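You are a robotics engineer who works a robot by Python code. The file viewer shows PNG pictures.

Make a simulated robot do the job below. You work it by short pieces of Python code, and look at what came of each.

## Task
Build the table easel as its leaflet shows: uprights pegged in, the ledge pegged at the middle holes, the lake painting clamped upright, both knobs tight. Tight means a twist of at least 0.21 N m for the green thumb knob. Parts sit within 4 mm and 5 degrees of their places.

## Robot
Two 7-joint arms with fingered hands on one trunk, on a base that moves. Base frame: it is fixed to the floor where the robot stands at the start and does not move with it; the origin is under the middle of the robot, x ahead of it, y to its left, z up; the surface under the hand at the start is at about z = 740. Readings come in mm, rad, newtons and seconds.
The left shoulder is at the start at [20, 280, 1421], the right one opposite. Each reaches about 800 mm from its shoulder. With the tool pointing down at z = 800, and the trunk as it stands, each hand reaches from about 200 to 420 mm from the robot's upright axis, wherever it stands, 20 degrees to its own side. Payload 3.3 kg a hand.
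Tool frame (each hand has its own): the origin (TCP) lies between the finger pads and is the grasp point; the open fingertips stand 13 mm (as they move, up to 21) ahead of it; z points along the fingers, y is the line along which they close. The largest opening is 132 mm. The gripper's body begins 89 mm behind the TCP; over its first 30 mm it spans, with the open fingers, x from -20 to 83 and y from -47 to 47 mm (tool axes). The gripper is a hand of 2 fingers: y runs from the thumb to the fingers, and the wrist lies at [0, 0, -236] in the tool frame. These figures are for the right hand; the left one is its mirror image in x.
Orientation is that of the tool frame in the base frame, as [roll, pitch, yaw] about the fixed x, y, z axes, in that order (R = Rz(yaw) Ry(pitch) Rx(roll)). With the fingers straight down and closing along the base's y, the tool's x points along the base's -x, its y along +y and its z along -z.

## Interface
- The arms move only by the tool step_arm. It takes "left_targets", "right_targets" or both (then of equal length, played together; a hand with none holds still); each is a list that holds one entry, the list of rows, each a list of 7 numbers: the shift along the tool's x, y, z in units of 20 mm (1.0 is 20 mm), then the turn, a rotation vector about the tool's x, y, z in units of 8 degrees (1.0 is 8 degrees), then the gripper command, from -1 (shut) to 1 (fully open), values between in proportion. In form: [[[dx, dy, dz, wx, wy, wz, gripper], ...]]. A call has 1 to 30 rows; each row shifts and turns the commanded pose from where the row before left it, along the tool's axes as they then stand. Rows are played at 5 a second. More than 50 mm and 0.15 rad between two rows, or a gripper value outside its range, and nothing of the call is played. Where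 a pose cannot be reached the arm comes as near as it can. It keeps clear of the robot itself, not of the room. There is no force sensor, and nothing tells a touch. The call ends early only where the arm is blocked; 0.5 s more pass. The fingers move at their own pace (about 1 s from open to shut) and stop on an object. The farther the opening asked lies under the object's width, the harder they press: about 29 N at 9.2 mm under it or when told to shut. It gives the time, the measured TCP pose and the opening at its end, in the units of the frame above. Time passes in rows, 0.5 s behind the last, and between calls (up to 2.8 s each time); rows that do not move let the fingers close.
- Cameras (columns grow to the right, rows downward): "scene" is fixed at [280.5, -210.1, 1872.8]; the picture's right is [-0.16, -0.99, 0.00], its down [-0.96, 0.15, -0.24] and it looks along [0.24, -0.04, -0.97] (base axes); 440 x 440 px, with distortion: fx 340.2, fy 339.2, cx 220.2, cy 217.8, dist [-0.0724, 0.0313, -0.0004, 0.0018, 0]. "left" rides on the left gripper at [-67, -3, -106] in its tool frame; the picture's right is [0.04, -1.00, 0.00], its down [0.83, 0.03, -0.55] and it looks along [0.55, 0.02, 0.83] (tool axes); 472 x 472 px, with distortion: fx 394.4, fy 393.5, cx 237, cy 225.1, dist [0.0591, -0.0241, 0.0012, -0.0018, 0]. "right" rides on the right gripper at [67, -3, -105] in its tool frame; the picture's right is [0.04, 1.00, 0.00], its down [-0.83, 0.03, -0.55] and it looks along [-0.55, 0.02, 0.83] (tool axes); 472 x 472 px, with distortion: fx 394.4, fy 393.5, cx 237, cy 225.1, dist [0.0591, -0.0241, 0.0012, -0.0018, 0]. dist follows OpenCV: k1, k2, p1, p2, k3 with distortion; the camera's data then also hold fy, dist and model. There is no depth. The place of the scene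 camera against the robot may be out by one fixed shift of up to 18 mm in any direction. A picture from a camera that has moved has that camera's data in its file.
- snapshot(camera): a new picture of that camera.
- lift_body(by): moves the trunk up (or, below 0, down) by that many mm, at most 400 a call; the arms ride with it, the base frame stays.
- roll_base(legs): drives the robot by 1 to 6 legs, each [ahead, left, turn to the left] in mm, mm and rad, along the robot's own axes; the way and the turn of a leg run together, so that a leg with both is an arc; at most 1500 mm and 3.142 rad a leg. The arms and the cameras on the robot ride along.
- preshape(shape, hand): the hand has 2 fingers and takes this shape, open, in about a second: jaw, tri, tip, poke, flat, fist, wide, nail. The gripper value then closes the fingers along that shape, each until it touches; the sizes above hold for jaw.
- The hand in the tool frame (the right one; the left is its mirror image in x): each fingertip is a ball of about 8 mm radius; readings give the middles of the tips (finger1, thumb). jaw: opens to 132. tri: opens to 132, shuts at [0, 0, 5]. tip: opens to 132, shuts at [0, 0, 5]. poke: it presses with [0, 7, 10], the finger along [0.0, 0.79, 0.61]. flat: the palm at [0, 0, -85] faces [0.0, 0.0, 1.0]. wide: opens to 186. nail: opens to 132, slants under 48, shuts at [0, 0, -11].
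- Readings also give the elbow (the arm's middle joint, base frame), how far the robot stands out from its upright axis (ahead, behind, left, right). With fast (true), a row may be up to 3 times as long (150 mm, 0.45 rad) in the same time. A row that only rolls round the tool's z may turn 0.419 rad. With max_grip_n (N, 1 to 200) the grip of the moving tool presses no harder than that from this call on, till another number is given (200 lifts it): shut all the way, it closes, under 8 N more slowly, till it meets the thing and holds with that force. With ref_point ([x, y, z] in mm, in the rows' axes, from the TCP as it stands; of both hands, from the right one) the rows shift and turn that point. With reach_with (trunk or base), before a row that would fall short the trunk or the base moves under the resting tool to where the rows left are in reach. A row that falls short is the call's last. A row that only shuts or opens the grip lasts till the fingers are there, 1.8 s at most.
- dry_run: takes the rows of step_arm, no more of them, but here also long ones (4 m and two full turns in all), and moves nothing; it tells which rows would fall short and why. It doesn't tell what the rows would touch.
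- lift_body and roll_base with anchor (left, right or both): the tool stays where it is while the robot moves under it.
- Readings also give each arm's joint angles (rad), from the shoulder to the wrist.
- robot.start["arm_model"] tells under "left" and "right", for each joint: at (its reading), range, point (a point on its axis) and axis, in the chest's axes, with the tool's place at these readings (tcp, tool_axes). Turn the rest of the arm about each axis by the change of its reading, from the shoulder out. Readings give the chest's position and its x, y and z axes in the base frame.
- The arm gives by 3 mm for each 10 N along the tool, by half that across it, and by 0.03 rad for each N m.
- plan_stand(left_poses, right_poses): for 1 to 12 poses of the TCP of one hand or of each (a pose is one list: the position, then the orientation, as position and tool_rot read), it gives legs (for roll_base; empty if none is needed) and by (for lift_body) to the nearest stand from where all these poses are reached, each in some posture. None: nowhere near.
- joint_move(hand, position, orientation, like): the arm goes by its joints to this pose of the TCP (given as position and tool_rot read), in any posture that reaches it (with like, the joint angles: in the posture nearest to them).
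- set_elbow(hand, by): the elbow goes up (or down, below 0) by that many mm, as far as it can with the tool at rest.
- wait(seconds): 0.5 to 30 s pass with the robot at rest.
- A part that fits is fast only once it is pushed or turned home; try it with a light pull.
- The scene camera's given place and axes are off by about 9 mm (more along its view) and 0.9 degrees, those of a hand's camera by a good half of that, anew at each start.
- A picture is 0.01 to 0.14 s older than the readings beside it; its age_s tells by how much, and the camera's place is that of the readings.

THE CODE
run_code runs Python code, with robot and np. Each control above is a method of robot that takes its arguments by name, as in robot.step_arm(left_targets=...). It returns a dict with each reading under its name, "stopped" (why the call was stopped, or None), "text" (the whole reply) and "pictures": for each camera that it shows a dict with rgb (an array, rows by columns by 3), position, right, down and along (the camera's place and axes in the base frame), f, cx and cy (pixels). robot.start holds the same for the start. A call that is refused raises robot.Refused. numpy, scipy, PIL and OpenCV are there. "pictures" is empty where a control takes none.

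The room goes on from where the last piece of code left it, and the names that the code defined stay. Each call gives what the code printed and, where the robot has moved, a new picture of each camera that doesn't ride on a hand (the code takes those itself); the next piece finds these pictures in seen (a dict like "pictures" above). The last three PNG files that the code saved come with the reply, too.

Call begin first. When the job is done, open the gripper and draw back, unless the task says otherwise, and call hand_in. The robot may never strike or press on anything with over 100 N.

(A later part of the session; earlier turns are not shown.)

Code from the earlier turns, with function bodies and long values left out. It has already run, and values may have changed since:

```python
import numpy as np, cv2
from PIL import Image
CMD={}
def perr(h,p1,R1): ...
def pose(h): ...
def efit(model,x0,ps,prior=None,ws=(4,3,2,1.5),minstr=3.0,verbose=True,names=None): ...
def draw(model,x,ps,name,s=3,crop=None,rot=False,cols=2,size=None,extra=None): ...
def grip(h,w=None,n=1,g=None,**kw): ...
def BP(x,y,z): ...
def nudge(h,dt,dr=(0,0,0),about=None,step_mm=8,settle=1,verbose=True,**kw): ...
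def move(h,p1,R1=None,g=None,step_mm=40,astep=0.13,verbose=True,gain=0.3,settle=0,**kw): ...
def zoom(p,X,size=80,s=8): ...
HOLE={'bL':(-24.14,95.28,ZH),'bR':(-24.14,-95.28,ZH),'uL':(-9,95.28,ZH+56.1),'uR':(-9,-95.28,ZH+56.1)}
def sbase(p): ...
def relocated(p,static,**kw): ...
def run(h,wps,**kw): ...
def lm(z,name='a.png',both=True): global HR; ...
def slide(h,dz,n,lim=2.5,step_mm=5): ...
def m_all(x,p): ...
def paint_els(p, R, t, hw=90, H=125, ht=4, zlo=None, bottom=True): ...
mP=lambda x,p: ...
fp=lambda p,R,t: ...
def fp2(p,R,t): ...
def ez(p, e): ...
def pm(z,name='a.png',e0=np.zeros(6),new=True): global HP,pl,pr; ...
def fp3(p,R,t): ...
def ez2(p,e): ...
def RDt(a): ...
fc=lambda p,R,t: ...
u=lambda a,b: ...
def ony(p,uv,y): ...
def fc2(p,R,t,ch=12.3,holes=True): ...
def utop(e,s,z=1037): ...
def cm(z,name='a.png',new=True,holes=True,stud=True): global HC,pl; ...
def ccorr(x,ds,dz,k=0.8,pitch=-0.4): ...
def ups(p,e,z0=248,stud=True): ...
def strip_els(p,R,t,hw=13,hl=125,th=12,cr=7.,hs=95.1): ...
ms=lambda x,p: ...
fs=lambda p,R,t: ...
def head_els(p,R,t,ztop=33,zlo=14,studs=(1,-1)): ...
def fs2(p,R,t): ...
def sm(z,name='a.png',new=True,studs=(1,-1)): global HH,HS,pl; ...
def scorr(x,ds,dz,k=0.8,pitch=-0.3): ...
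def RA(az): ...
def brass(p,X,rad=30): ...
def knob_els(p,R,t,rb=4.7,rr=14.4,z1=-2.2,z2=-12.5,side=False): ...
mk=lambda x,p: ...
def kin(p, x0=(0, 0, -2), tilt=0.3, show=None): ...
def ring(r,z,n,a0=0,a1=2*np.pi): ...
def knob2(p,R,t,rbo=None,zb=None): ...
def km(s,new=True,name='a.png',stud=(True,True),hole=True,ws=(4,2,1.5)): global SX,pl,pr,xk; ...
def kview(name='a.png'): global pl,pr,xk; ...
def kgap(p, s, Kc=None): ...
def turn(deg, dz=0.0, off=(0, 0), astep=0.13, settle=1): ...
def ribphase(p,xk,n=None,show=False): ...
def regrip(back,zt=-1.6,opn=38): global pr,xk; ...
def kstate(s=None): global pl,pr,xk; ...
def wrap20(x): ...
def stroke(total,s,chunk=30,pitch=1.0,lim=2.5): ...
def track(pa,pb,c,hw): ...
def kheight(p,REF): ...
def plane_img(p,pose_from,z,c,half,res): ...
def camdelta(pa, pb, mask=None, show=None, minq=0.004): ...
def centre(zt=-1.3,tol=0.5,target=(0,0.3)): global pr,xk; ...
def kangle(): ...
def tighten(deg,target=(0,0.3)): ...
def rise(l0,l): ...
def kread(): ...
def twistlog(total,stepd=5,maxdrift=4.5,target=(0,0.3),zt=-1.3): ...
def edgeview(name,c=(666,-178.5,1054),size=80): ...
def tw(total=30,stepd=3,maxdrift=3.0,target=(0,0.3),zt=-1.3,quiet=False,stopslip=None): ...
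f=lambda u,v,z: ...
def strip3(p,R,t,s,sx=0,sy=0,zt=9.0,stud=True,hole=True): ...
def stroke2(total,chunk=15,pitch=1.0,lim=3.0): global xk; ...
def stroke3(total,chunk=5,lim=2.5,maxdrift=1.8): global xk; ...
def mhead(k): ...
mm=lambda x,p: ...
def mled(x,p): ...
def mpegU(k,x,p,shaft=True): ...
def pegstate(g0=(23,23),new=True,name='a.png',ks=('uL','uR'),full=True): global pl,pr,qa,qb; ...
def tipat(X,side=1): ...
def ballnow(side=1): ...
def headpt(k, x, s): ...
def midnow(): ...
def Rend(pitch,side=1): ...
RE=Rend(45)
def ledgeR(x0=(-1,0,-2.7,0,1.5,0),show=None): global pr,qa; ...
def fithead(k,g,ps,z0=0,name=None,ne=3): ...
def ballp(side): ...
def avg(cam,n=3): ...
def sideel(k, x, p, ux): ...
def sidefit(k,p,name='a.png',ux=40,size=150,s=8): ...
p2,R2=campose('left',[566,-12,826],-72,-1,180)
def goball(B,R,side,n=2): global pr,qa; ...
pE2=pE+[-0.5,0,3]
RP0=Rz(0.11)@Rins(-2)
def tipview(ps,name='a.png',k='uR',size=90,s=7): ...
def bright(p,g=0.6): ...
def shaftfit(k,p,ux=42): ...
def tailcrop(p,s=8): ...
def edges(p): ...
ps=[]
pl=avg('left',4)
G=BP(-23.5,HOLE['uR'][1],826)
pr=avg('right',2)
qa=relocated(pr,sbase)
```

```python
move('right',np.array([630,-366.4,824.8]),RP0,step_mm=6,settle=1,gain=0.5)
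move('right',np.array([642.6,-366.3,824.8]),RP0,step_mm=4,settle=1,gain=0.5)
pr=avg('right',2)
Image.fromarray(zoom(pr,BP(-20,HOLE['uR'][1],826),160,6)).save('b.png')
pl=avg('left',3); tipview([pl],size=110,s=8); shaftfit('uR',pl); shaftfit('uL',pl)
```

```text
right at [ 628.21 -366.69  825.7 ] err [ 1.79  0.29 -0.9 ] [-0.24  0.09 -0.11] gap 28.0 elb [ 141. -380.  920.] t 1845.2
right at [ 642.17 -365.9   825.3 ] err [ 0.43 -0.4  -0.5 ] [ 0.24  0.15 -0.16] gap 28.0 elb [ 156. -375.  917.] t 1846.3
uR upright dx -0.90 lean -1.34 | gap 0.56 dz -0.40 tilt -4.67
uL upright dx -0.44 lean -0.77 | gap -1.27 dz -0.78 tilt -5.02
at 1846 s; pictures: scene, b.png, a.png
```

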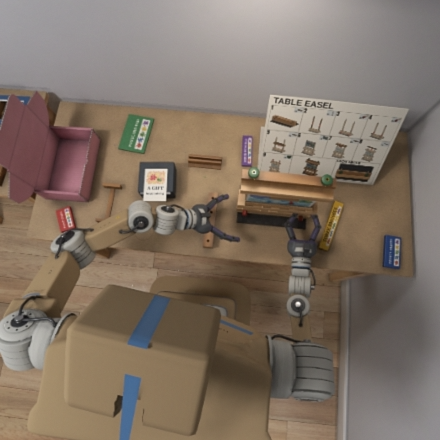

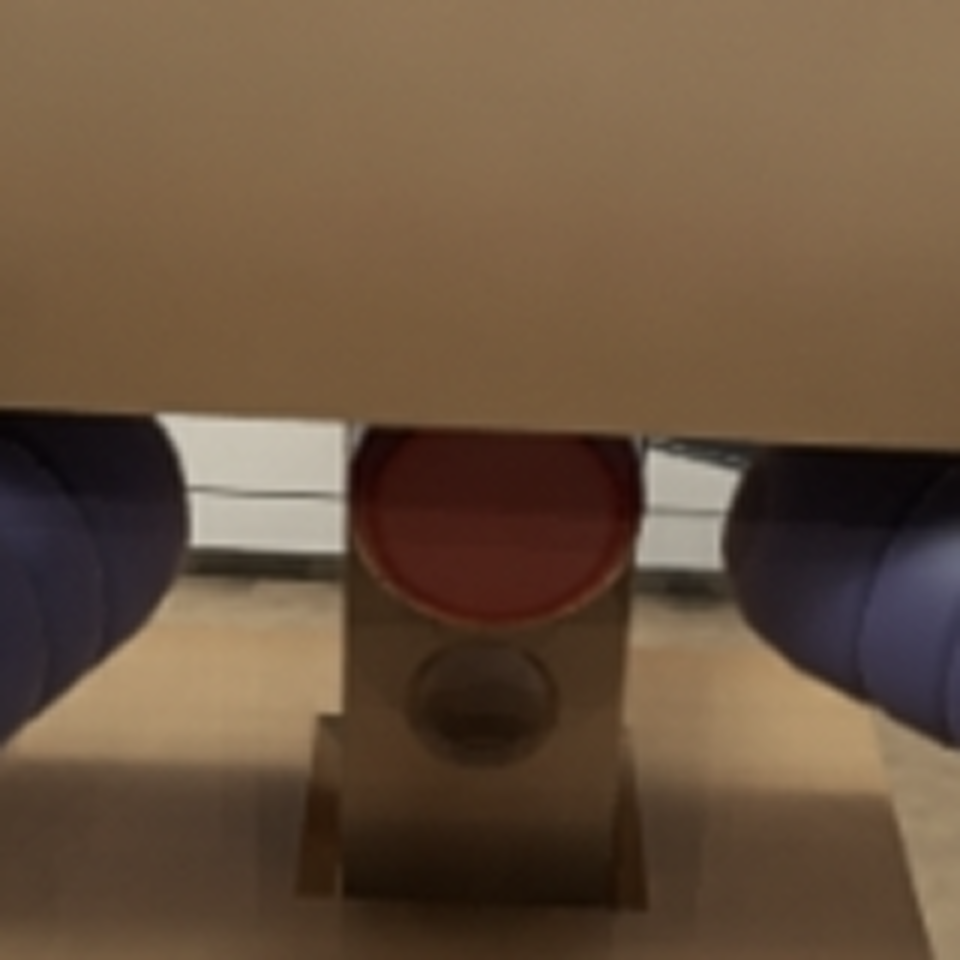

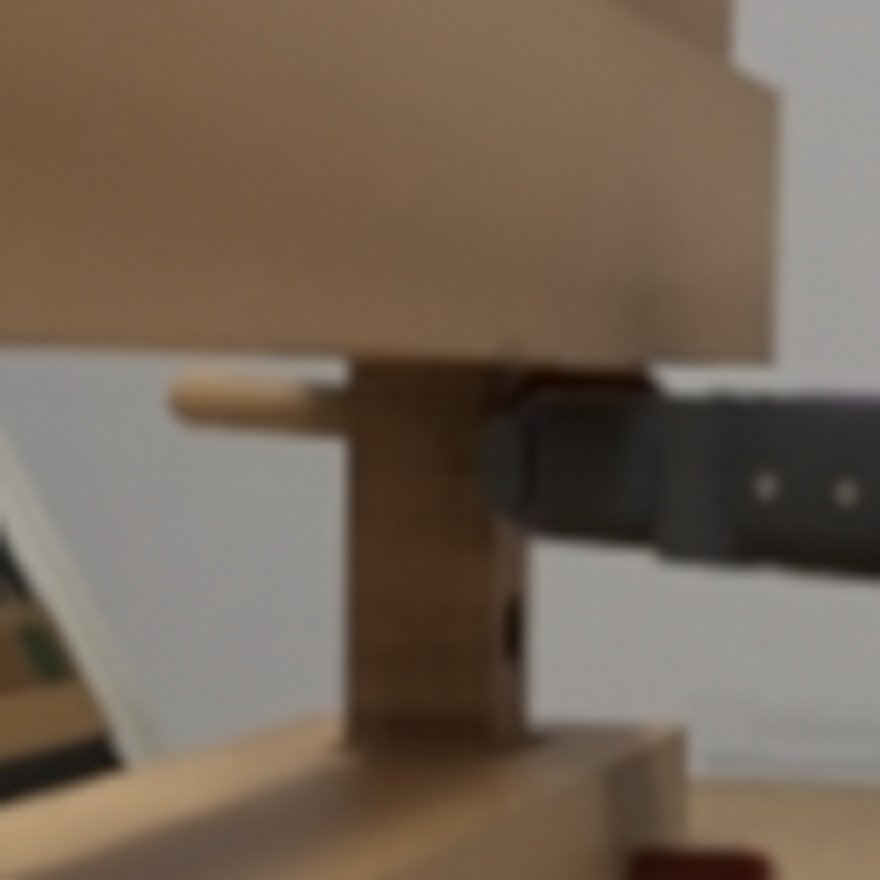

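```python
run('left',[(p2-40*R2[:,2],R2)])
grip('left',76,n=2)
run('left',[(np.array([630,-100,885.]),RE),(pE2-RE[:,2]*45+[-1.2,0,0],RE)])
move('left',np.array([659.6,-155.2,860.0]),RE,step_mm=10,gain=0.5,settle=1)
move('left',np.array([659.6,-155.2,860.0]),RE,gain=0.5,settle=1)
pa=avg('left',2); print(edges(pa),CMD['left'][0])
Image.fromarray(pa['rgb'][::-1,::-1]).resize((944,944),Image.LANCZOS).save('a.png')
```

```text
left at [ 593.08 -101.78  844.1 ] err [ 0.94  1.73 -0.29] [-0.28 -0.05  0.08] gap 131.2 elb [418. 316. 996.] t 1847.1
[0.791, 0.297, -1.126, 1.625, -0.686, -0.38, -0.634]
left gap 79.3 [[0.2, 46.2, 5.6], [0.5, -47.2, 4.8]] pos [ 592.9  -101.51  844.3 ]
left at [ 660.45 -124.63  890.7 ] err [-1.13  1.54  0.66] [-0.02 -0.27  0.14] gap 79.4 elb [ 492.  213. 1123.] t 1850.7
[1.312, -0.059, -1.248, 0.789, -1.059, 0.145, -0.848]
left at [ 659.84 -153.64  860.5 ] err [-0.24 -1.56 -0.5 ] [ 0.09 -0.15  0.08] gap 79.4 elb [ 481.  160. 1123.] t 1852.7
left at [ 660.75 -154.34  858.5 ] err [-1.15 -0.86  1.5 ] [ 0.09 -0.15 -0.04] gap 79.4 elb [ 480.  160. 1125.] t 1853.1
[185.71 174.12 158.04 439.3 ] [ 660.17 -154.77  859.25]
at 1853 s; pictures: scene, a.png
```

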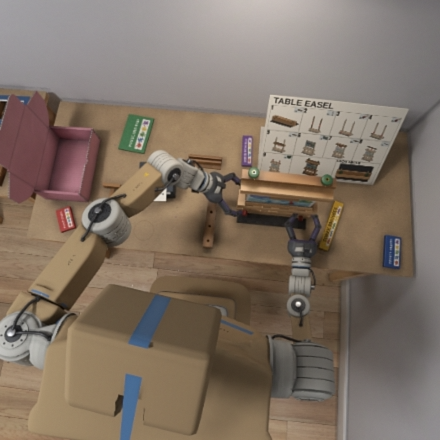

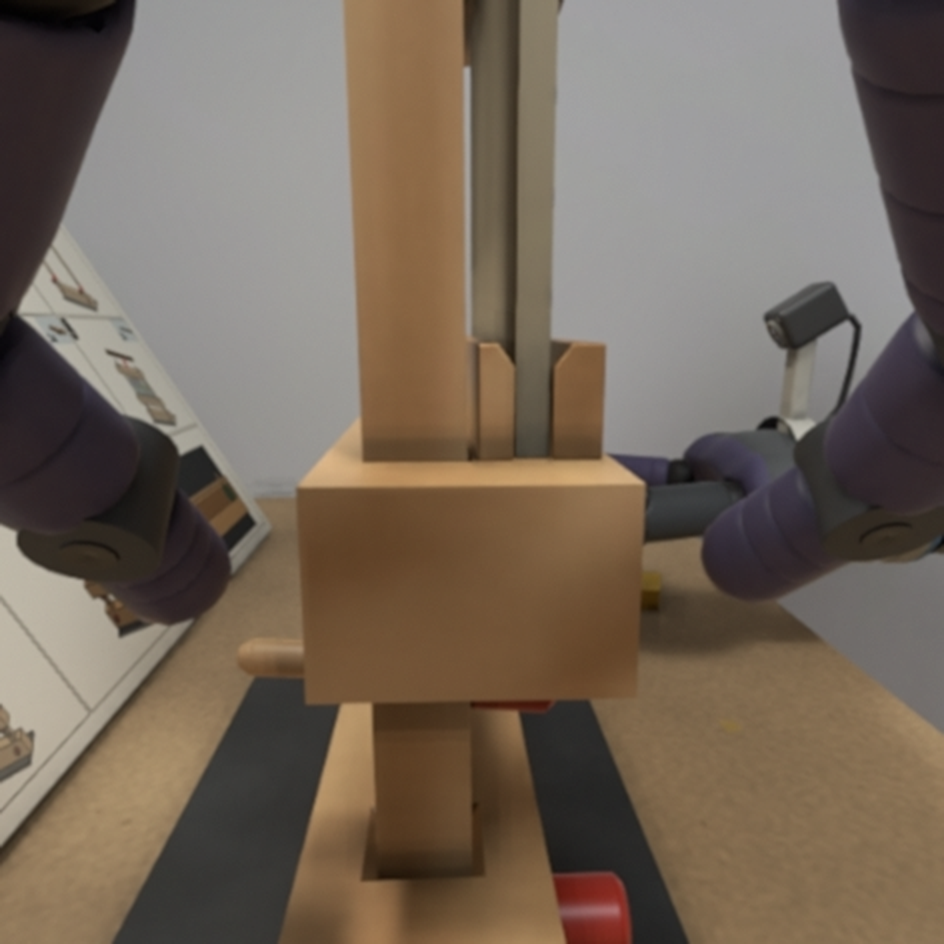

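```python
def tailh(p):
    # height of the peg's tail over the ledge's lower edge, px (left camera at the ledge's end)
    g=p['rgb'][::-1,::-1].astype(float); 
    def ed(prof,a,b,sign):
        d=sign*np.gradient(prof); i=a+np.argmax(d[a:b]); w=np.clip(d[i-2:i+3],0,None); return (np.arange(i-2,i+3)*w).sum()/w.sum()
    tb=ed(g[:,133:146,0].mean(1),330,356,-1); lb=ed(g[:,156:166,0].mean(1),344,360,-1)
    return round(lb-tb,2)
print('tail',tailh(pa))
grip('left',58,n=1); grip('left',g=-1,n=3,max_grip_n=16)
p=avg('left',2); ims=[tailcrop(p)]; print(tailh(p),edges(p))
for i in range(6):
    nudge('left',[-0.15,0,0.65],verbose=False); p=avg('left',2); ims.append(tailcrop(p)); e=edges(p); print(pose('left')[0],perr('left',*CMD['left'])[0],e,tailh(p))
    if e[3]>442.3: break
Image.fromarray(np.hstack([ims[0],ims[-1]])).save('a.png')
```

```text
tail 13.34
left gap 57.4 [[0.4, 36.0, 4.6], [-0.1, -36.6, 4.1]] pos [ 660.55 -154.39  858.6 ]
left gap 46.3 [[0.0, 30.6, 5.4], [0.2, -32.0, 3.9]] pos [ 660.6  -154.58  858.5 ]
12.6 [185.59 173.91 157.91 439.54]
[ 659.24 -154.53  860.2 ] [ 0.78 -0.24 -0.3 ] [184.38 173.89 158.7  439.49] 12.89
[ 659.34 -154.5   860.4 ] [ 0.53 -0.27  0.15] [184.8  174.43 158.09 439.96] 12.64
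[ 659.1  -154.77  860.6 ] [0.62 0.   0.6 ] [184.3  173.69 158.59 440.79] 12.72
[ 659.25 -154.94  860.7 ] [0.32 0.17 1.15] [183.51 172.44 156.88 442.51] 6.13
at 1858 s; pictures: scene, a.png
```

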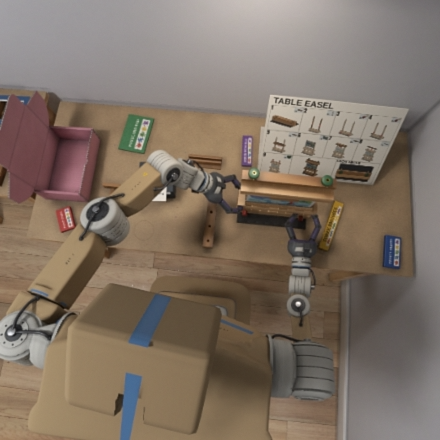

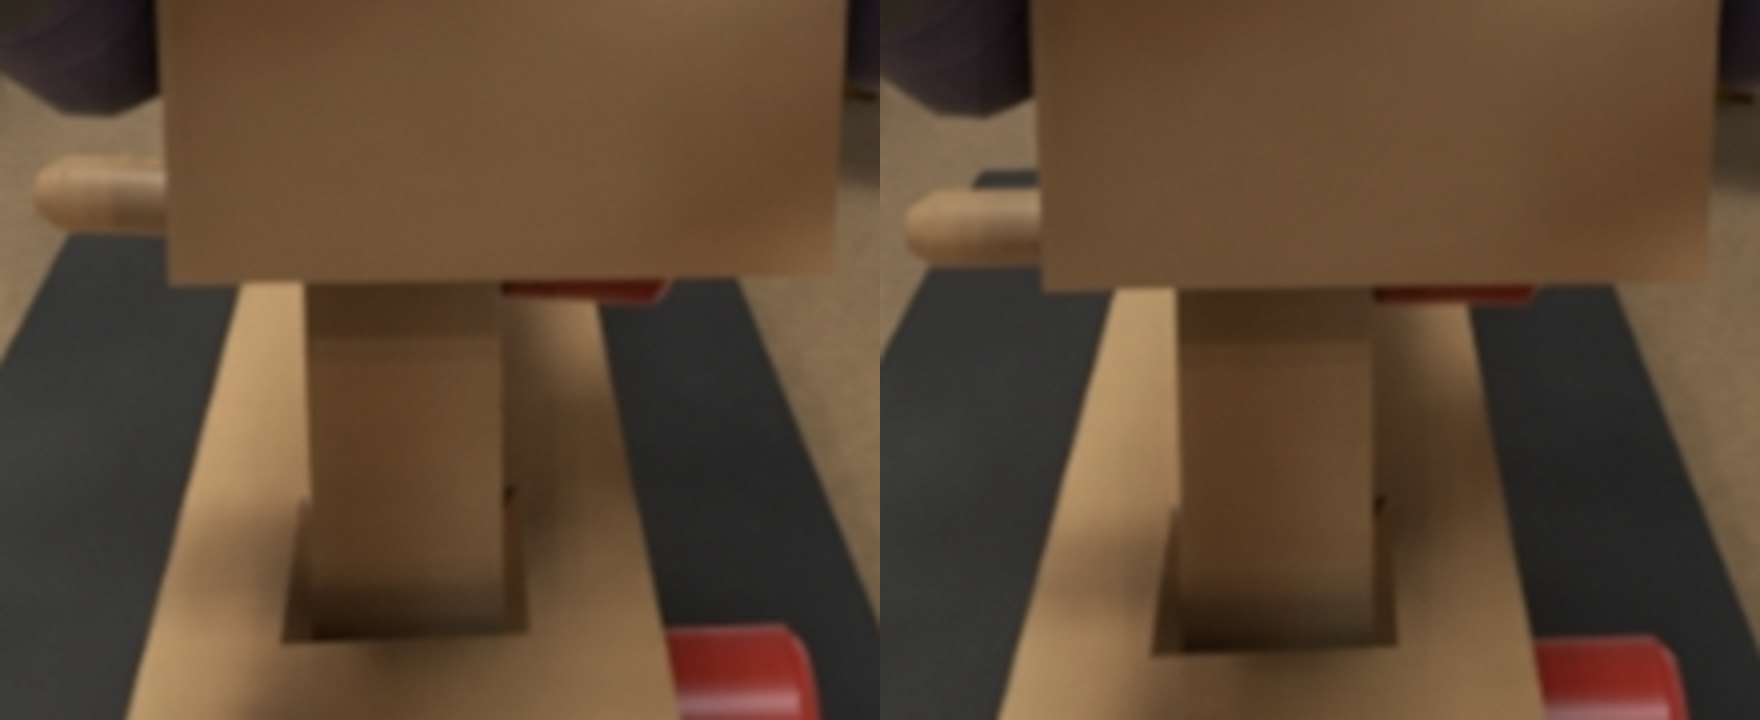

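```python
nudge('left',[0,0,0.4],verbose=False)
def rz(p): return zoom(p,BP(-20,HOLE['uR'][1],822),90,7)
ims=[rz(avg('right',3))]
print(CMD['right'][0])
grip('right',20,n=1,max_grip_n=8); grip('right',g=-1,n=3,max_grip_n=8)
ims.append(rz(avg('right',3))); print(pose('right')[0],perr('right',*CMD['right'])[0])
nudge('right',[0,0,0.7]); ims.append(rz(avg('right',3)))
Image.fromarray(np.hstack(ims)).save('b.png')
p=avg('left',2); print(edges(p),tailh(p)); Image.fromarray(tailcrop(p)).save('a.png')
```

```text
[ 642.39 -366.1   825.05]
right gap 20.3 [[0.0, 18.1, 4.9], [-0.1, -19.3, 5.3]] pos [ 644.36 -364.39  824.8 ]
right gap 11.9 [[0.1, 14.6, 5.2], [-0.4, -13.0, 4.6]] pos [ 644.58 -364.85  824.6 ]
[ 644.58 -364.85  824.6 ] [-2.2  -1.25  0.45]
right at [ 644.58 -364.85  824.5 ] err [-2.2  -1.25  1.25] [ 0.08 -0.04  0.04] gap 11.9 elb [ 154. -377.  917.] t 1861.5
[183.51 169.25 156.26 443.11] 6.14
at 1862 s; pictures: scene, b.png, a.png
```

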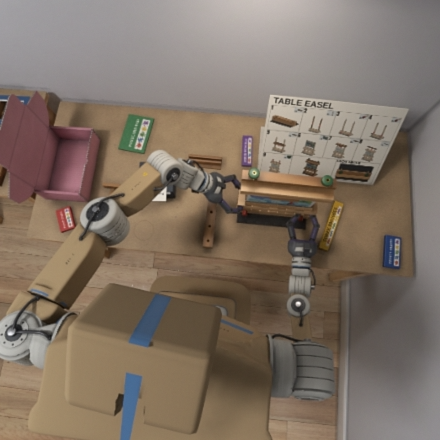

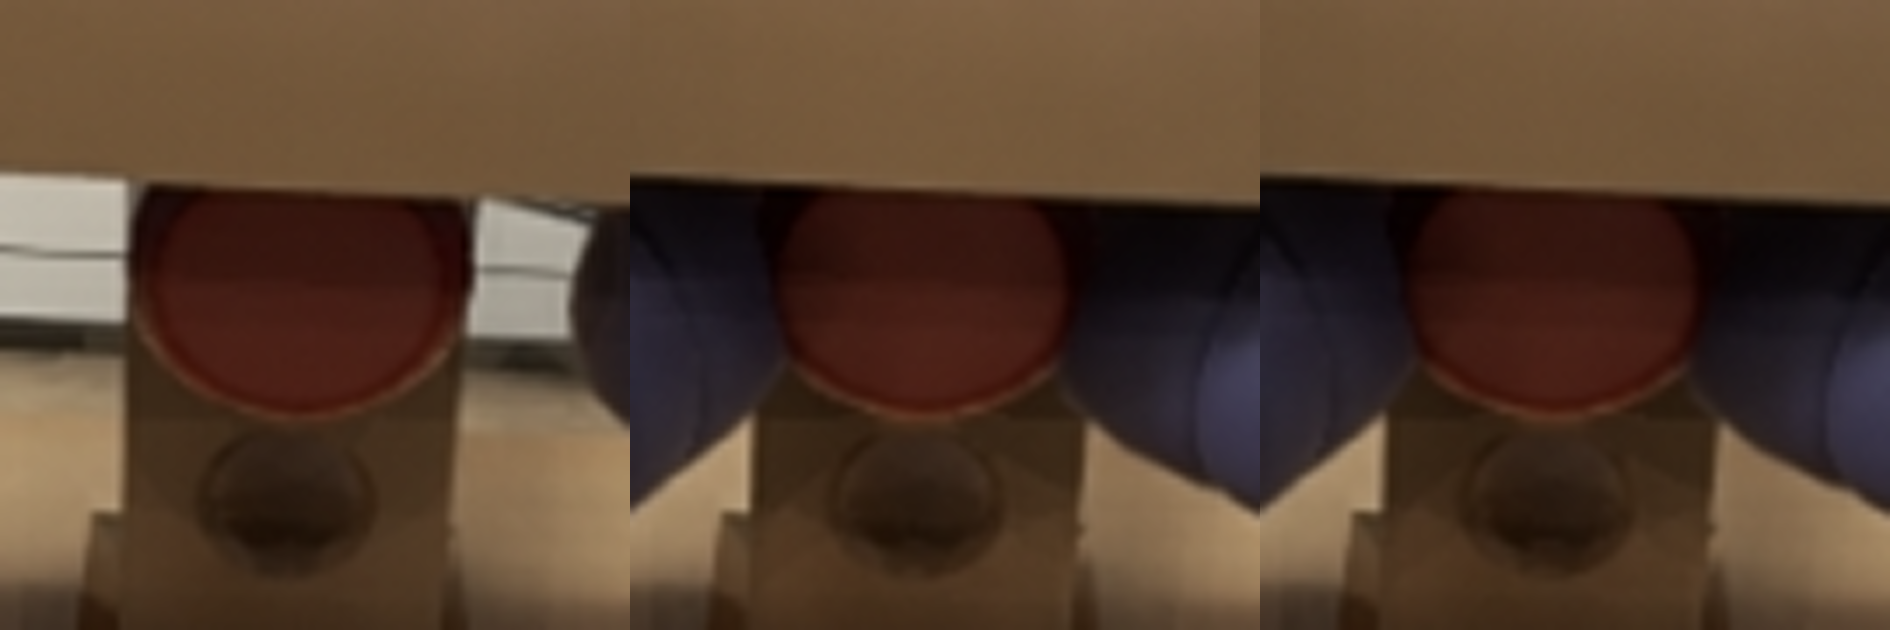

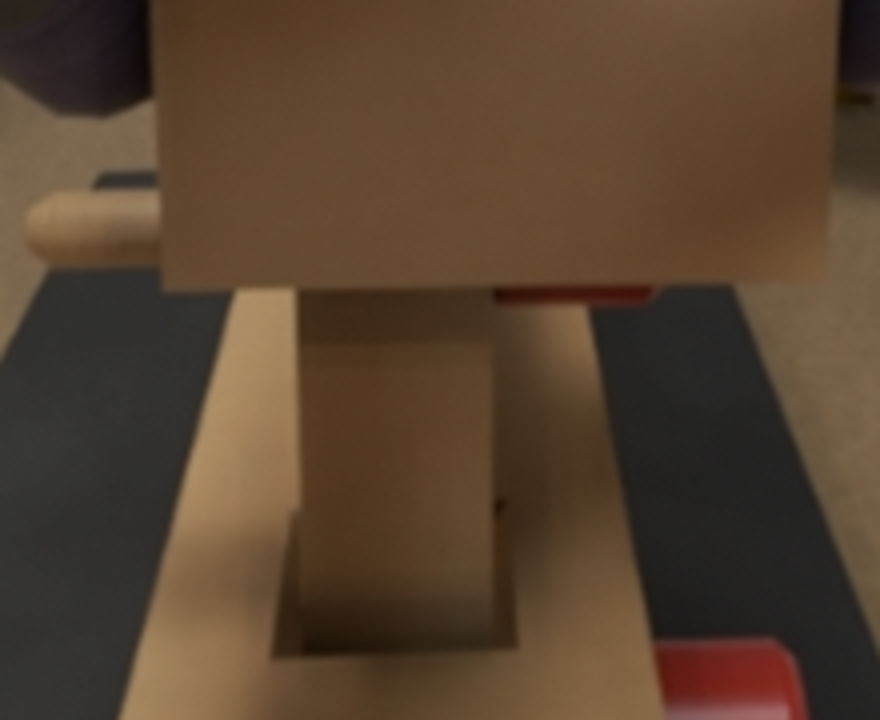

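```python
def headup(p):
    z=rz(p).astype(float); red=z[...,0]-z[...,1]
    prof=z[:,270:330].mean((1,2)); rr=(z[:,270:330,0]/(z[:,270:330,1]+1)).mean(1)
    rr=np.convolve(rr,np.ones(5)/5,'same'); hb=340+np.argmin(np.gradient(rr)[340:450])
    e=z[:,95:115].mean((1,2)); e=np.convolve(e,np.ones(5)/5,'same'); bt=470+np.argmin(np.gradient(e)[470:560])
    return hb,bt,bt-hb
p=avg('right',3); print(headup(p)); ims=[rz(p)]
for i in range(2):
    nudge('right',[0,0,0.7],verbose=False); p=avg('right',3); ims.append(rz(p)); print(pose('right')[0],perr('right',*CMD['right'])[0],headup(p))
Image.fromarray(np.hstack(ims)).save('b.png')
```

```text
(np.int64(409), np.int64(511), np.int64(102))
[ 644.58 -364.85  825.1 ] [-2.2  -1.25  1.35] (np.int64(403), np.int64(510), np.int64(107))
[ 643.37 -366.51  826.9 ] [-0.98  0.41  0.25] (np.int64(384), np.int64(557), np.int64(173))
at 1863 s; pictures: scene, b.png
```

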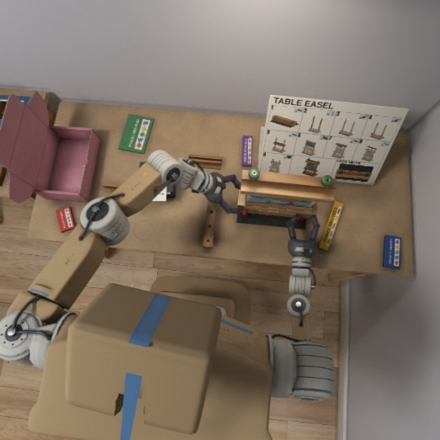

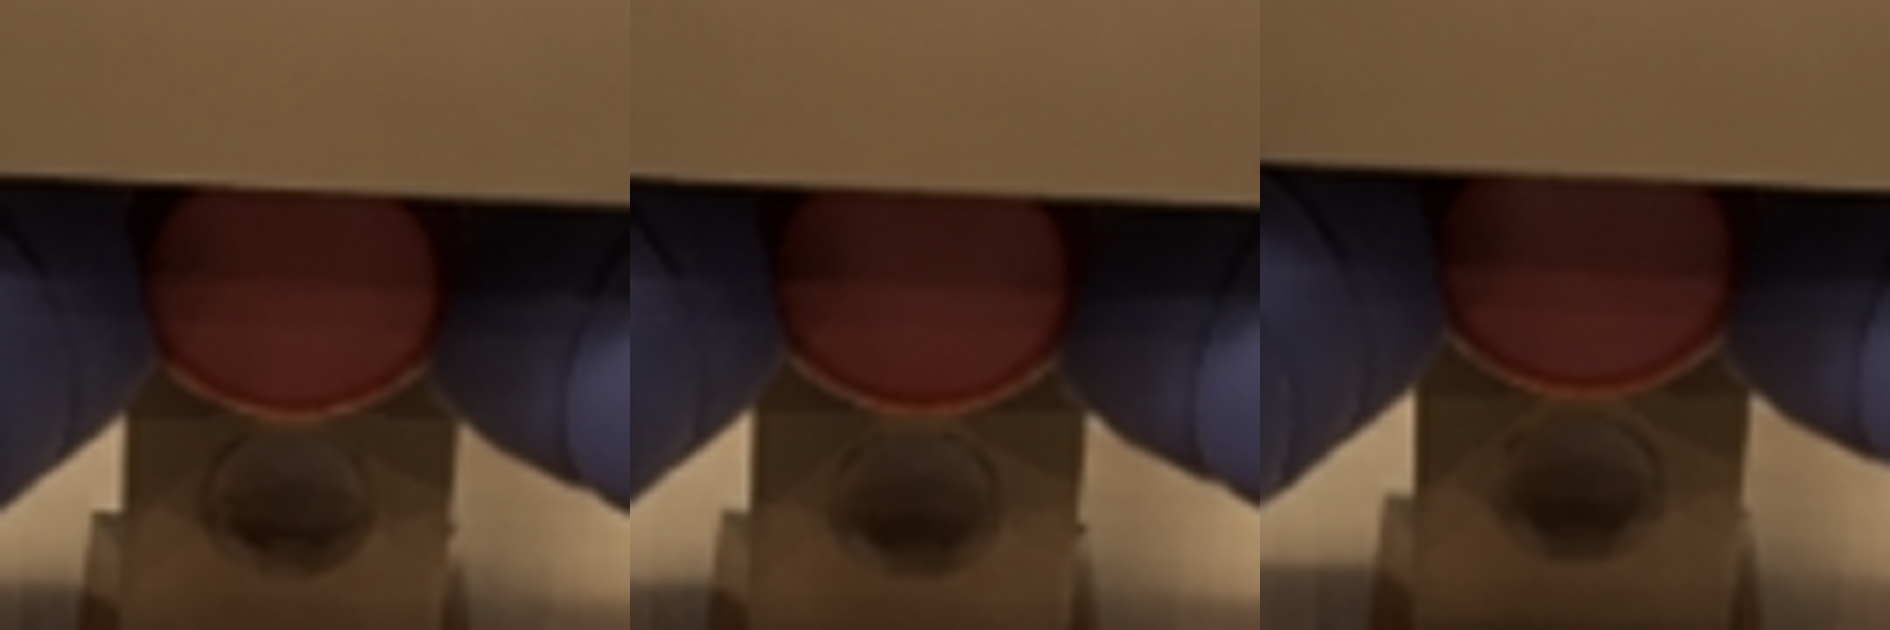

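```python
def headup(p):
    z=rz(p).astype(float); rr=(z[:,280:340,0]/(z[:,280:340,1]+1)).mean(1)
    rr=np.convolve(rr,np.ones(5)/5,'same'); hb=340+np.argmin(np.gradient(rr)[340:450])
    best=None
    for c in range(85,135,4):
        e=z[:,c:c+12].mean((1,2)); e=np.convolve(e,np.ones(5)/5,'same'); d=np.gradient(e)[475:535]
        if best is None or d.min()<best[0]: best=(d.min(),475+np.argmin(d))
    return int(hb),int(best[1]),int(best[1]-hb)
print(headup(p)); ims=[rz(p)]
for i in range(1):
    nudge('right',[0,0.3,0.7],verbose=False); p=avg('right',3); ims.append(rz(p)); print(pose('right')[0],perr('right',*CMD['right'])[0],headup(p))
Image.fromarray(np.hstack(ims)).save('b.png')
pp=avg('left',2); print(edges(pp),tailh(pp))
```

```text
(385, 494, 109)
[ 643.24 -365.62  826.7 ] [-0.85 -0.18  1.15] (398, 517, 119)
[183.5  172.85 156.01 443.98] 4.54
at 1863 s; pictures: scene, b.png
```

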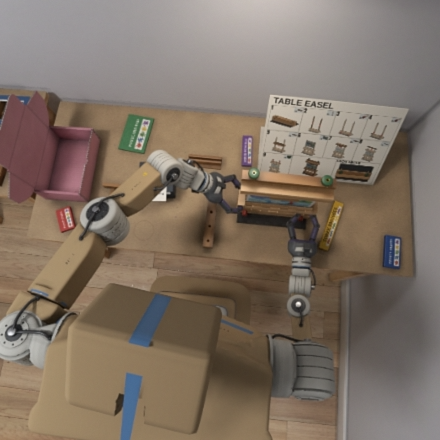

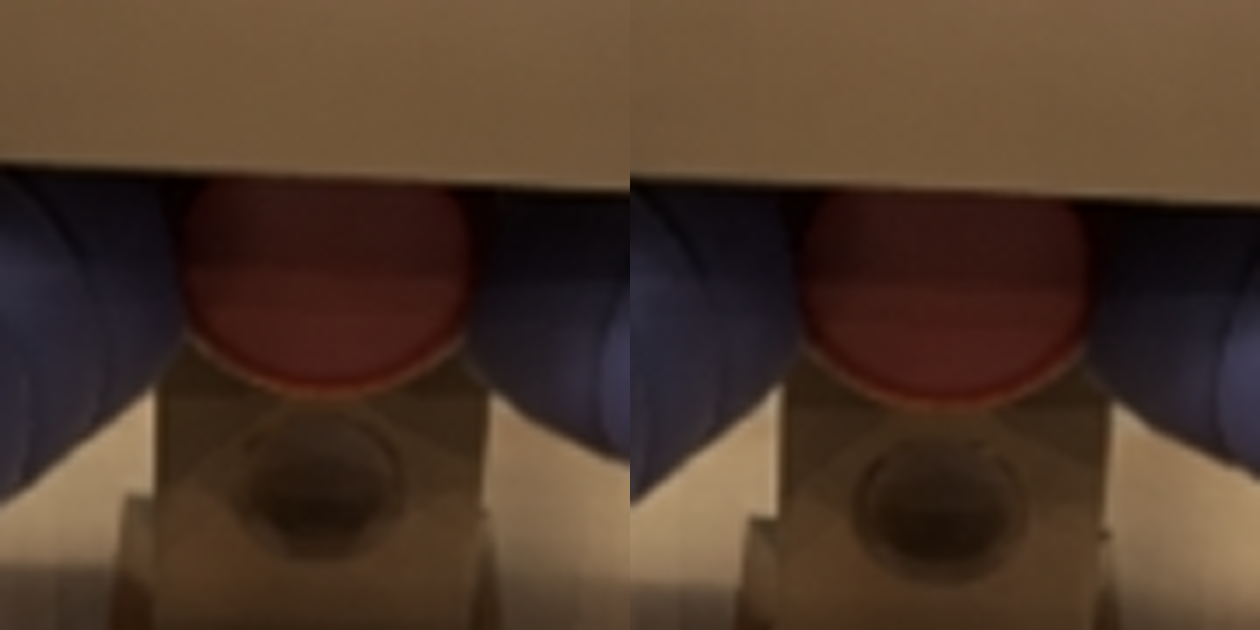

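```python
def ledge_edge(p):
    z=rz(p).astype(float); prof=z[:,280:340,1].mean(1); prof=np.convolve(prof,np.ones(5)/5,'same'); d=-np.gradient(prof)
    i=140+np.argmax(d[140:240]); w=np.clip(d[i-8:i+9],0,None); return round((np.arange(i-8,i+9)*w).sum()/w.sum(),1)
def rep():
    p=avg('right',3); h=headup(p); le=ledge_edge(p); pp=avg('left',2)
    print('R head',h,'ledge edge-base',round(le-h[1],1),'ledge edge-head',round(le-h[0],1),'| L',edges(pp),tailh(pp),perr('left',*CMD['left']))
    return p,pp
rep()
for i in range(3):
    nudge('left',[-0.15,0,0],dr=(0,0,-0.3),verbose=False); p,pp=rep()
Image.fromarray(rz(p)).save('b.png'); Image.fromarray(tailcrop(pp)).save('a.png')
```

```text
R head (398, 517, 119) ledge edge-base -327.8 ledge edge-head -208.8 | L [183.5  172.   155.84 443.97] 4.52 (array([0.3 , 0.27, 1.05]), array([-0.07, -0.07,  0.1 ]))
R head (391, 510, 119) ledge edge-base -327.6 ledge edge-head -208.6 | L [183.54 172.   157.44 443.83] 4.45 (array([0.15, 0.27, 1.05]), array([-0.07, -0.07, -0.2 ]))
R head (392, 511, 119) ledge edge-base -326.0 ledge edge-head -207.0 | L [183.98 172.   157.12 443.83] 4.01 (array([ 0.42, -0.14, -0.15]), array([-0.18,  0.3 , -0.25]))
R head (392, 511, 119) ledge edge-base -325.7 ledge edge-head -206.7 | L [183.64 172.   156.35 444.4 ] 3.72 (array([ 0.24, -0.04, -0.35]), array([-0.41,  0.26, -0.22]))
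at 1865 s; pictures: scene, b.png, a.png
```

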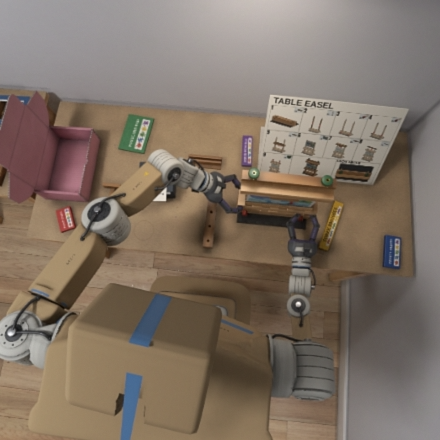

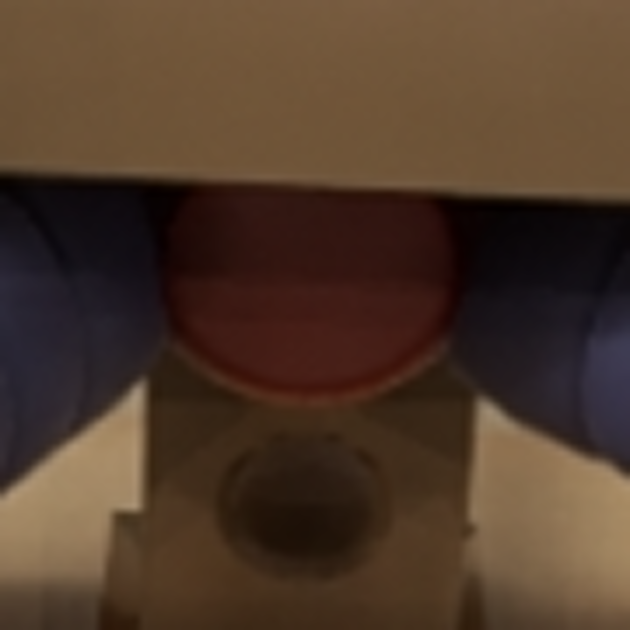

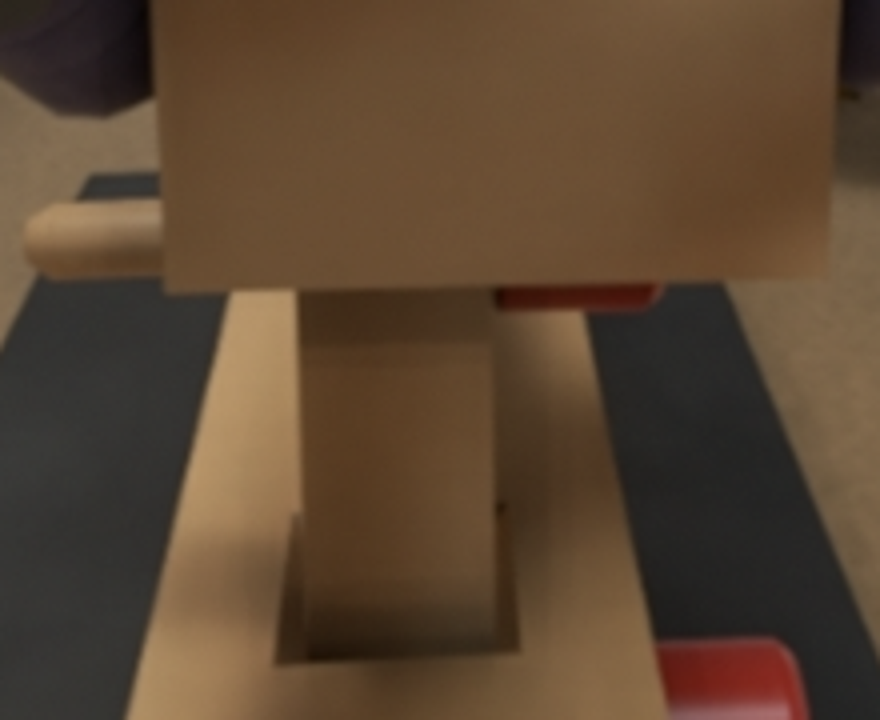

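```python
for i in range(4):
    nudge('left',[0,0,-0.7],verbose=False); p,pp=rep()
    if edges(pp)[3]<440.4: break
grip('left',g=-1,n=2,max_grip_n=5); rep()
grip('left',76,n=3); p,pp=rep()
Image.fromarray(rz(p)).save('b.png'); Image.fromarray(tailcrop(pp)).save('a.png')
```

```text
R head (391, 511, 120) ledge edge-base -326.8 ledge edge-head -206.8 | L [183.93 169.85 157.72 443.22] 4.05 (array([ 0.14, -0.07, -0.55]), array([-0.41,  0.26, -0.22]))
R head (391, 511, 120) ledge edge-base -326.6 ledge edge-head -206.6 | L [183.97 168.52 157.07 443.14] 4.26 (array([ 0.14, -0.07, -1.25]), array([-0.41,  0.26, -0.22]))
R head (392, 511, 119) ledge edge-base -327.7 ledge edge-head -208.7 | L [184.24 170.84 157.35 443.04] 4.77 (array([-0.19, -0.36, -0.15]), array([-0.3 ,  0.18, -0.14]))
R head (392, 511, 119) ledge edge-base -327.7 ledge edge-head -208.7 | L [184.36 172.38 157.26 442.78] 4.69 (array([-0.26, -0.49, -0.75]), array([-0.29,  0.26, -0.22]))
left gap 46.4 [[0.1, 31.4, 5.2], [-0.1, -31.5, 5.0]] pos [ 659.36 -154.18  860.  ]
R head (391, 511, 120) ledge edge-base -327.8 ledge edge-head -207.8 | L [184.2  170.04 156.64 442.07] 6.44 (array([-0.24, -0.58, -0.55]), array([-0.29,  0.26, -0.1 ]))
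left gap 76.1 [[-0.3, 46.5, 4.8], [-0.2, -47.3, 4.3]] pos [ 658.52 -154.51  861.1 ]
code357:4: RuntimeWarning: invalid value encountered in scalar divide
  d=sign*np.gradient(prof); i=a+np.argmax(d[a:b]); w=np.clip(d[i-2:i+3],0,None); return (np.arange(i-2,i+3)*w).sum()/w.sum()
R head (390, 514, 124) ledge edge-base -338.1 ledge edge-head -214.1 | L [180.11    nan 152.6  442.75] 12.47 (array([ 0.61, -0.26, -1.65]), array([-0.29,  0.26, -0.05]))
at 1869 s; pictures: scene, b.png, a.png
```

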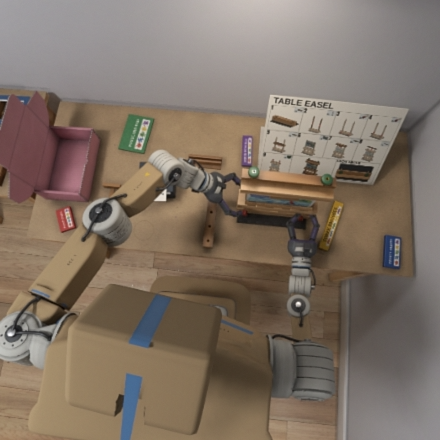

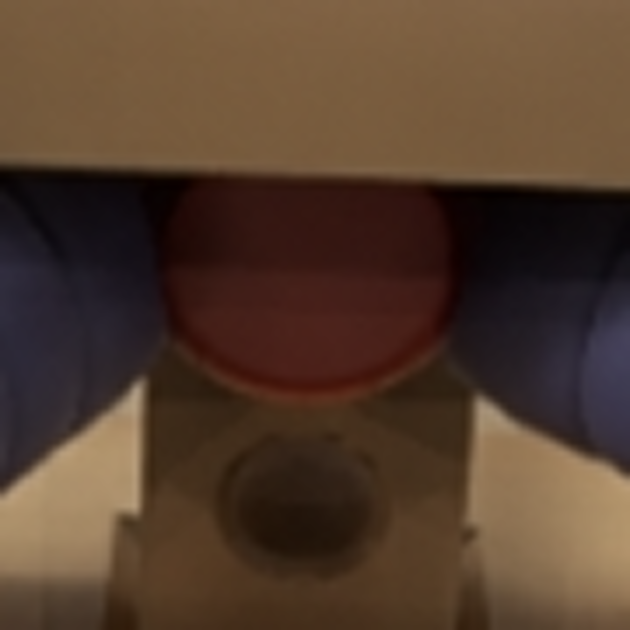

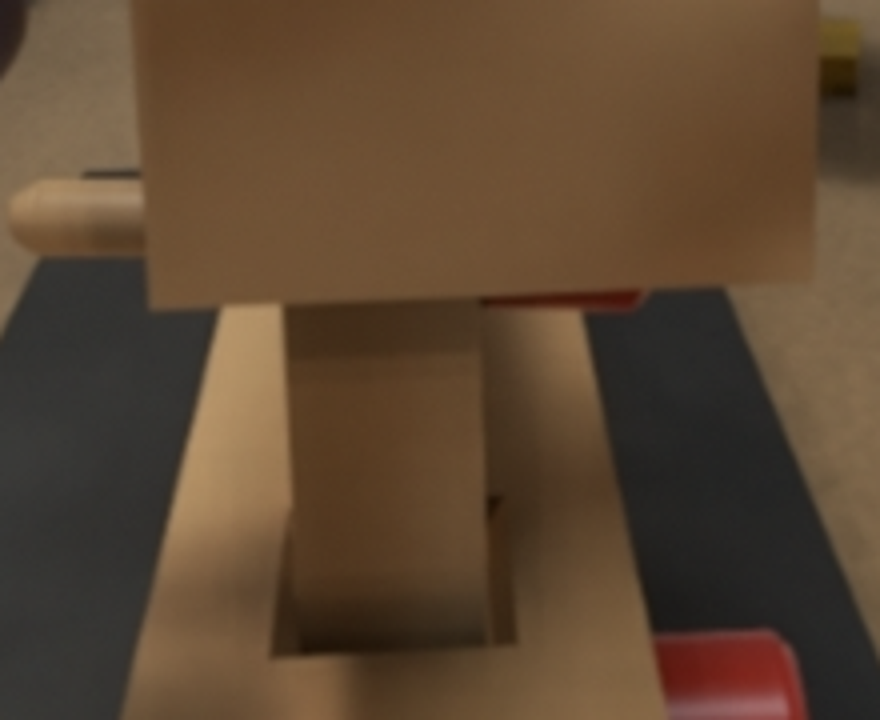

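```python
run('left',[(pE2-RE[:,2]*45+[-1.2,0,0],RE),(np.array([630,-100,885.]),RE),(p2-40*R2[:,2],R2)])
grip('left',g=1,n=2)
run('left',[(p2,R2)],step_mm=15)
pl=avg('left')
sidefit('uL',pl,'a.png',ux=42); shaftfit('uL',pl); shaftfit('uR',pl); tipview([pl],'b.png',size=110,s=8); print(perr('right',*CMD['right']))
```

```text
left at [594.57 -99.62 845.1 ] err [-0.56 -0.42 -1.29] [-0.24  0.   -0.09] gap 76.6 elb [420. 321. 993.] t 1872.2
[0.785, 0.302, -1.117, 1.63, -0.686, -0.384, -0.635]
left gap 131.6 [[0.2, 73.9, 5.1], [-0.4, -73.6, 4.9]] pos [594.84 -99.86 845.  ]
left at [ 603.89 -130.57  820.2 ] err [ 0.31 -0.81  0.93] [-0.08  0.07 -0.14] gap 131.6 elb [421. 287. 990.] t 1874.5
[0.785, 0.187, -1.159, 1.443, -0.609, -0.344, -0.73]
uL cam shift [0.18 0.92 1.16] upright dx 0.15 lean -0.67 | gap 1.70 dz -0.27 tilt -3.58 yaw -0.11
uL upright dx 0.19 lean -0.56 | gap -1.38 dz -0.79 tilt -4.45
uR upright dx -0.72 lean -1.23 | gap 1.02 dz -0.40 tilt -1.31
(array([-0.97, -0.52,  0.75]), array([0.1 , 0.02, 0.04]))
at 1874 s; pictures: scene, a.png, b.png
```

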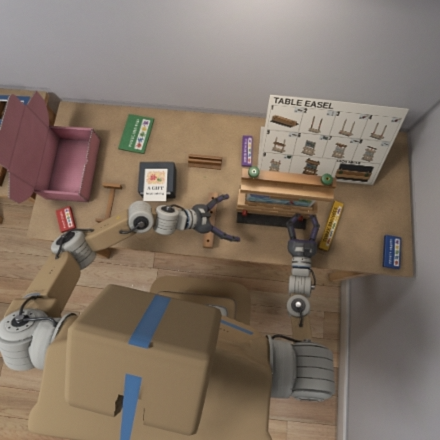

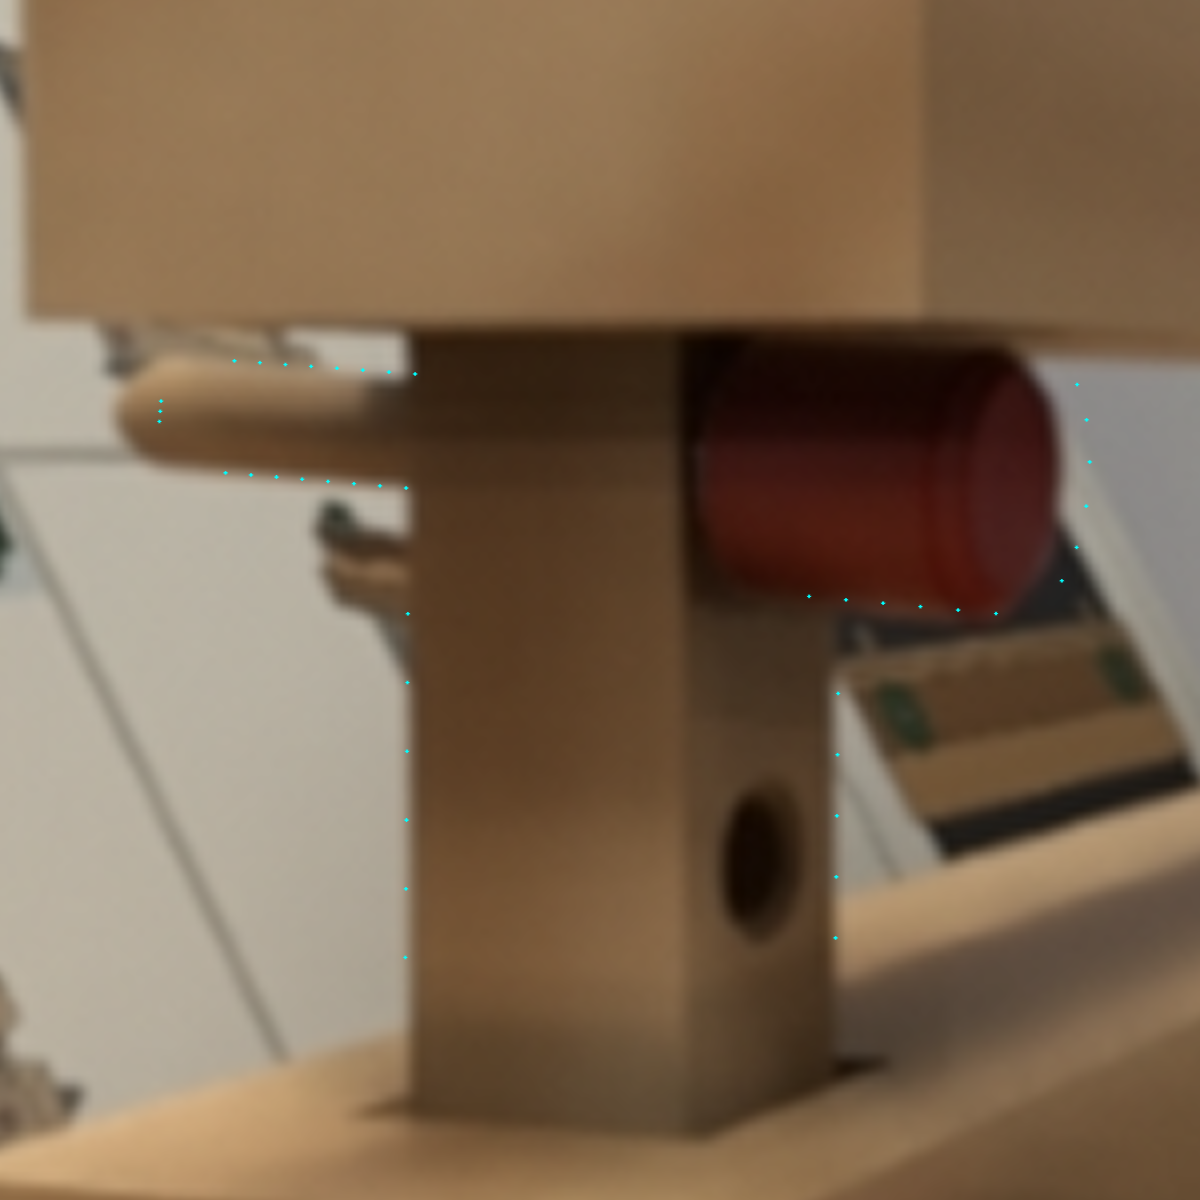

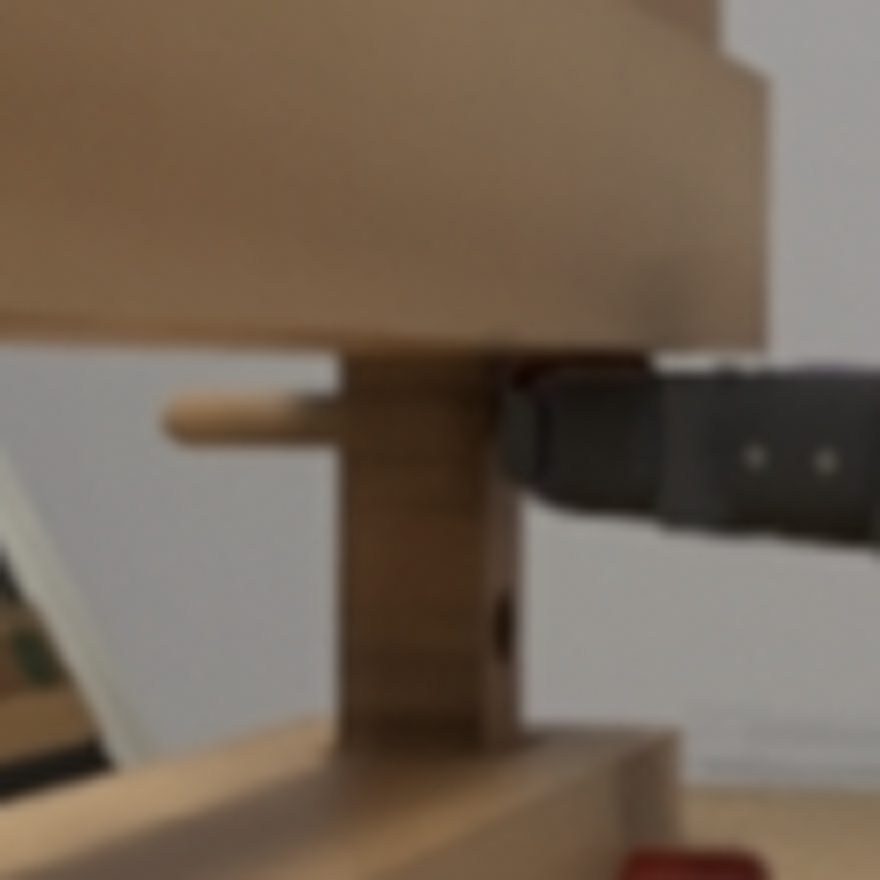

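```python
def fitL(p,show=None):
    q_=relocated(p,sbase); m=lambda x,p: sideel('uL',x,p,42)[:-1]
    x=efit(m,[-0.4,-0.8,0.2,-0.7,-4,0],[q_],prior=[2,1.5,1,1,3,0.1],ws=(2,1.5,1),verbose=False)
    if show: draw(m,x,[q_],show,s=8,cols=1,crop=BP(3,HOLE['uL'][1],822),size=150,rot=True)
    print('uL dx %.2f lean %.2f | gap %.2f dz %.2f tilt %.2f'%tuple(x[:5])); return x
fitL(pl,'a.png')
for d in ([0.6,0,-0.4],[0.6,0,-0.4],[0.5,0,-0.3]):
    nudge('right',d,verbose=False); pl=avg('left',3); print(perr('right',*CMD['right'])[0]); x=shaftfit('uR',pl); fitL(pl)
```

```text
uL dx 0.16 lean -0.73 | gap -0.17 dz -0.72 tilt -4.39
[-0.37 -0.52  0.45]
uR upright dx -0.69 lean -1.06 | gap 1.08 dz -0.40 tilt -1.08
uL dx 0.17 lean -0.73 | gap -0.17 dz -0.85 tilt -4.53
[ 0.91 -0.34 -0.25]
uR upright dx -0.59 lean -1.17 | gap 0.67 dz -0.40 tilt -1.04
uL dx 0.21 lean -0.72 | gap -0.24 dz -0.81 tilt -4.45
[1.62 0.02 0.15]
uR upright dx -0.58 lean -1.36 | gap 0.62 dz -0.42 tilt -0.08
uL dx 0.16 lean -0.76 | gap -0.23 dz -0.84 tilt -4.47
at 1876 s; pictures: scene, a.png
```

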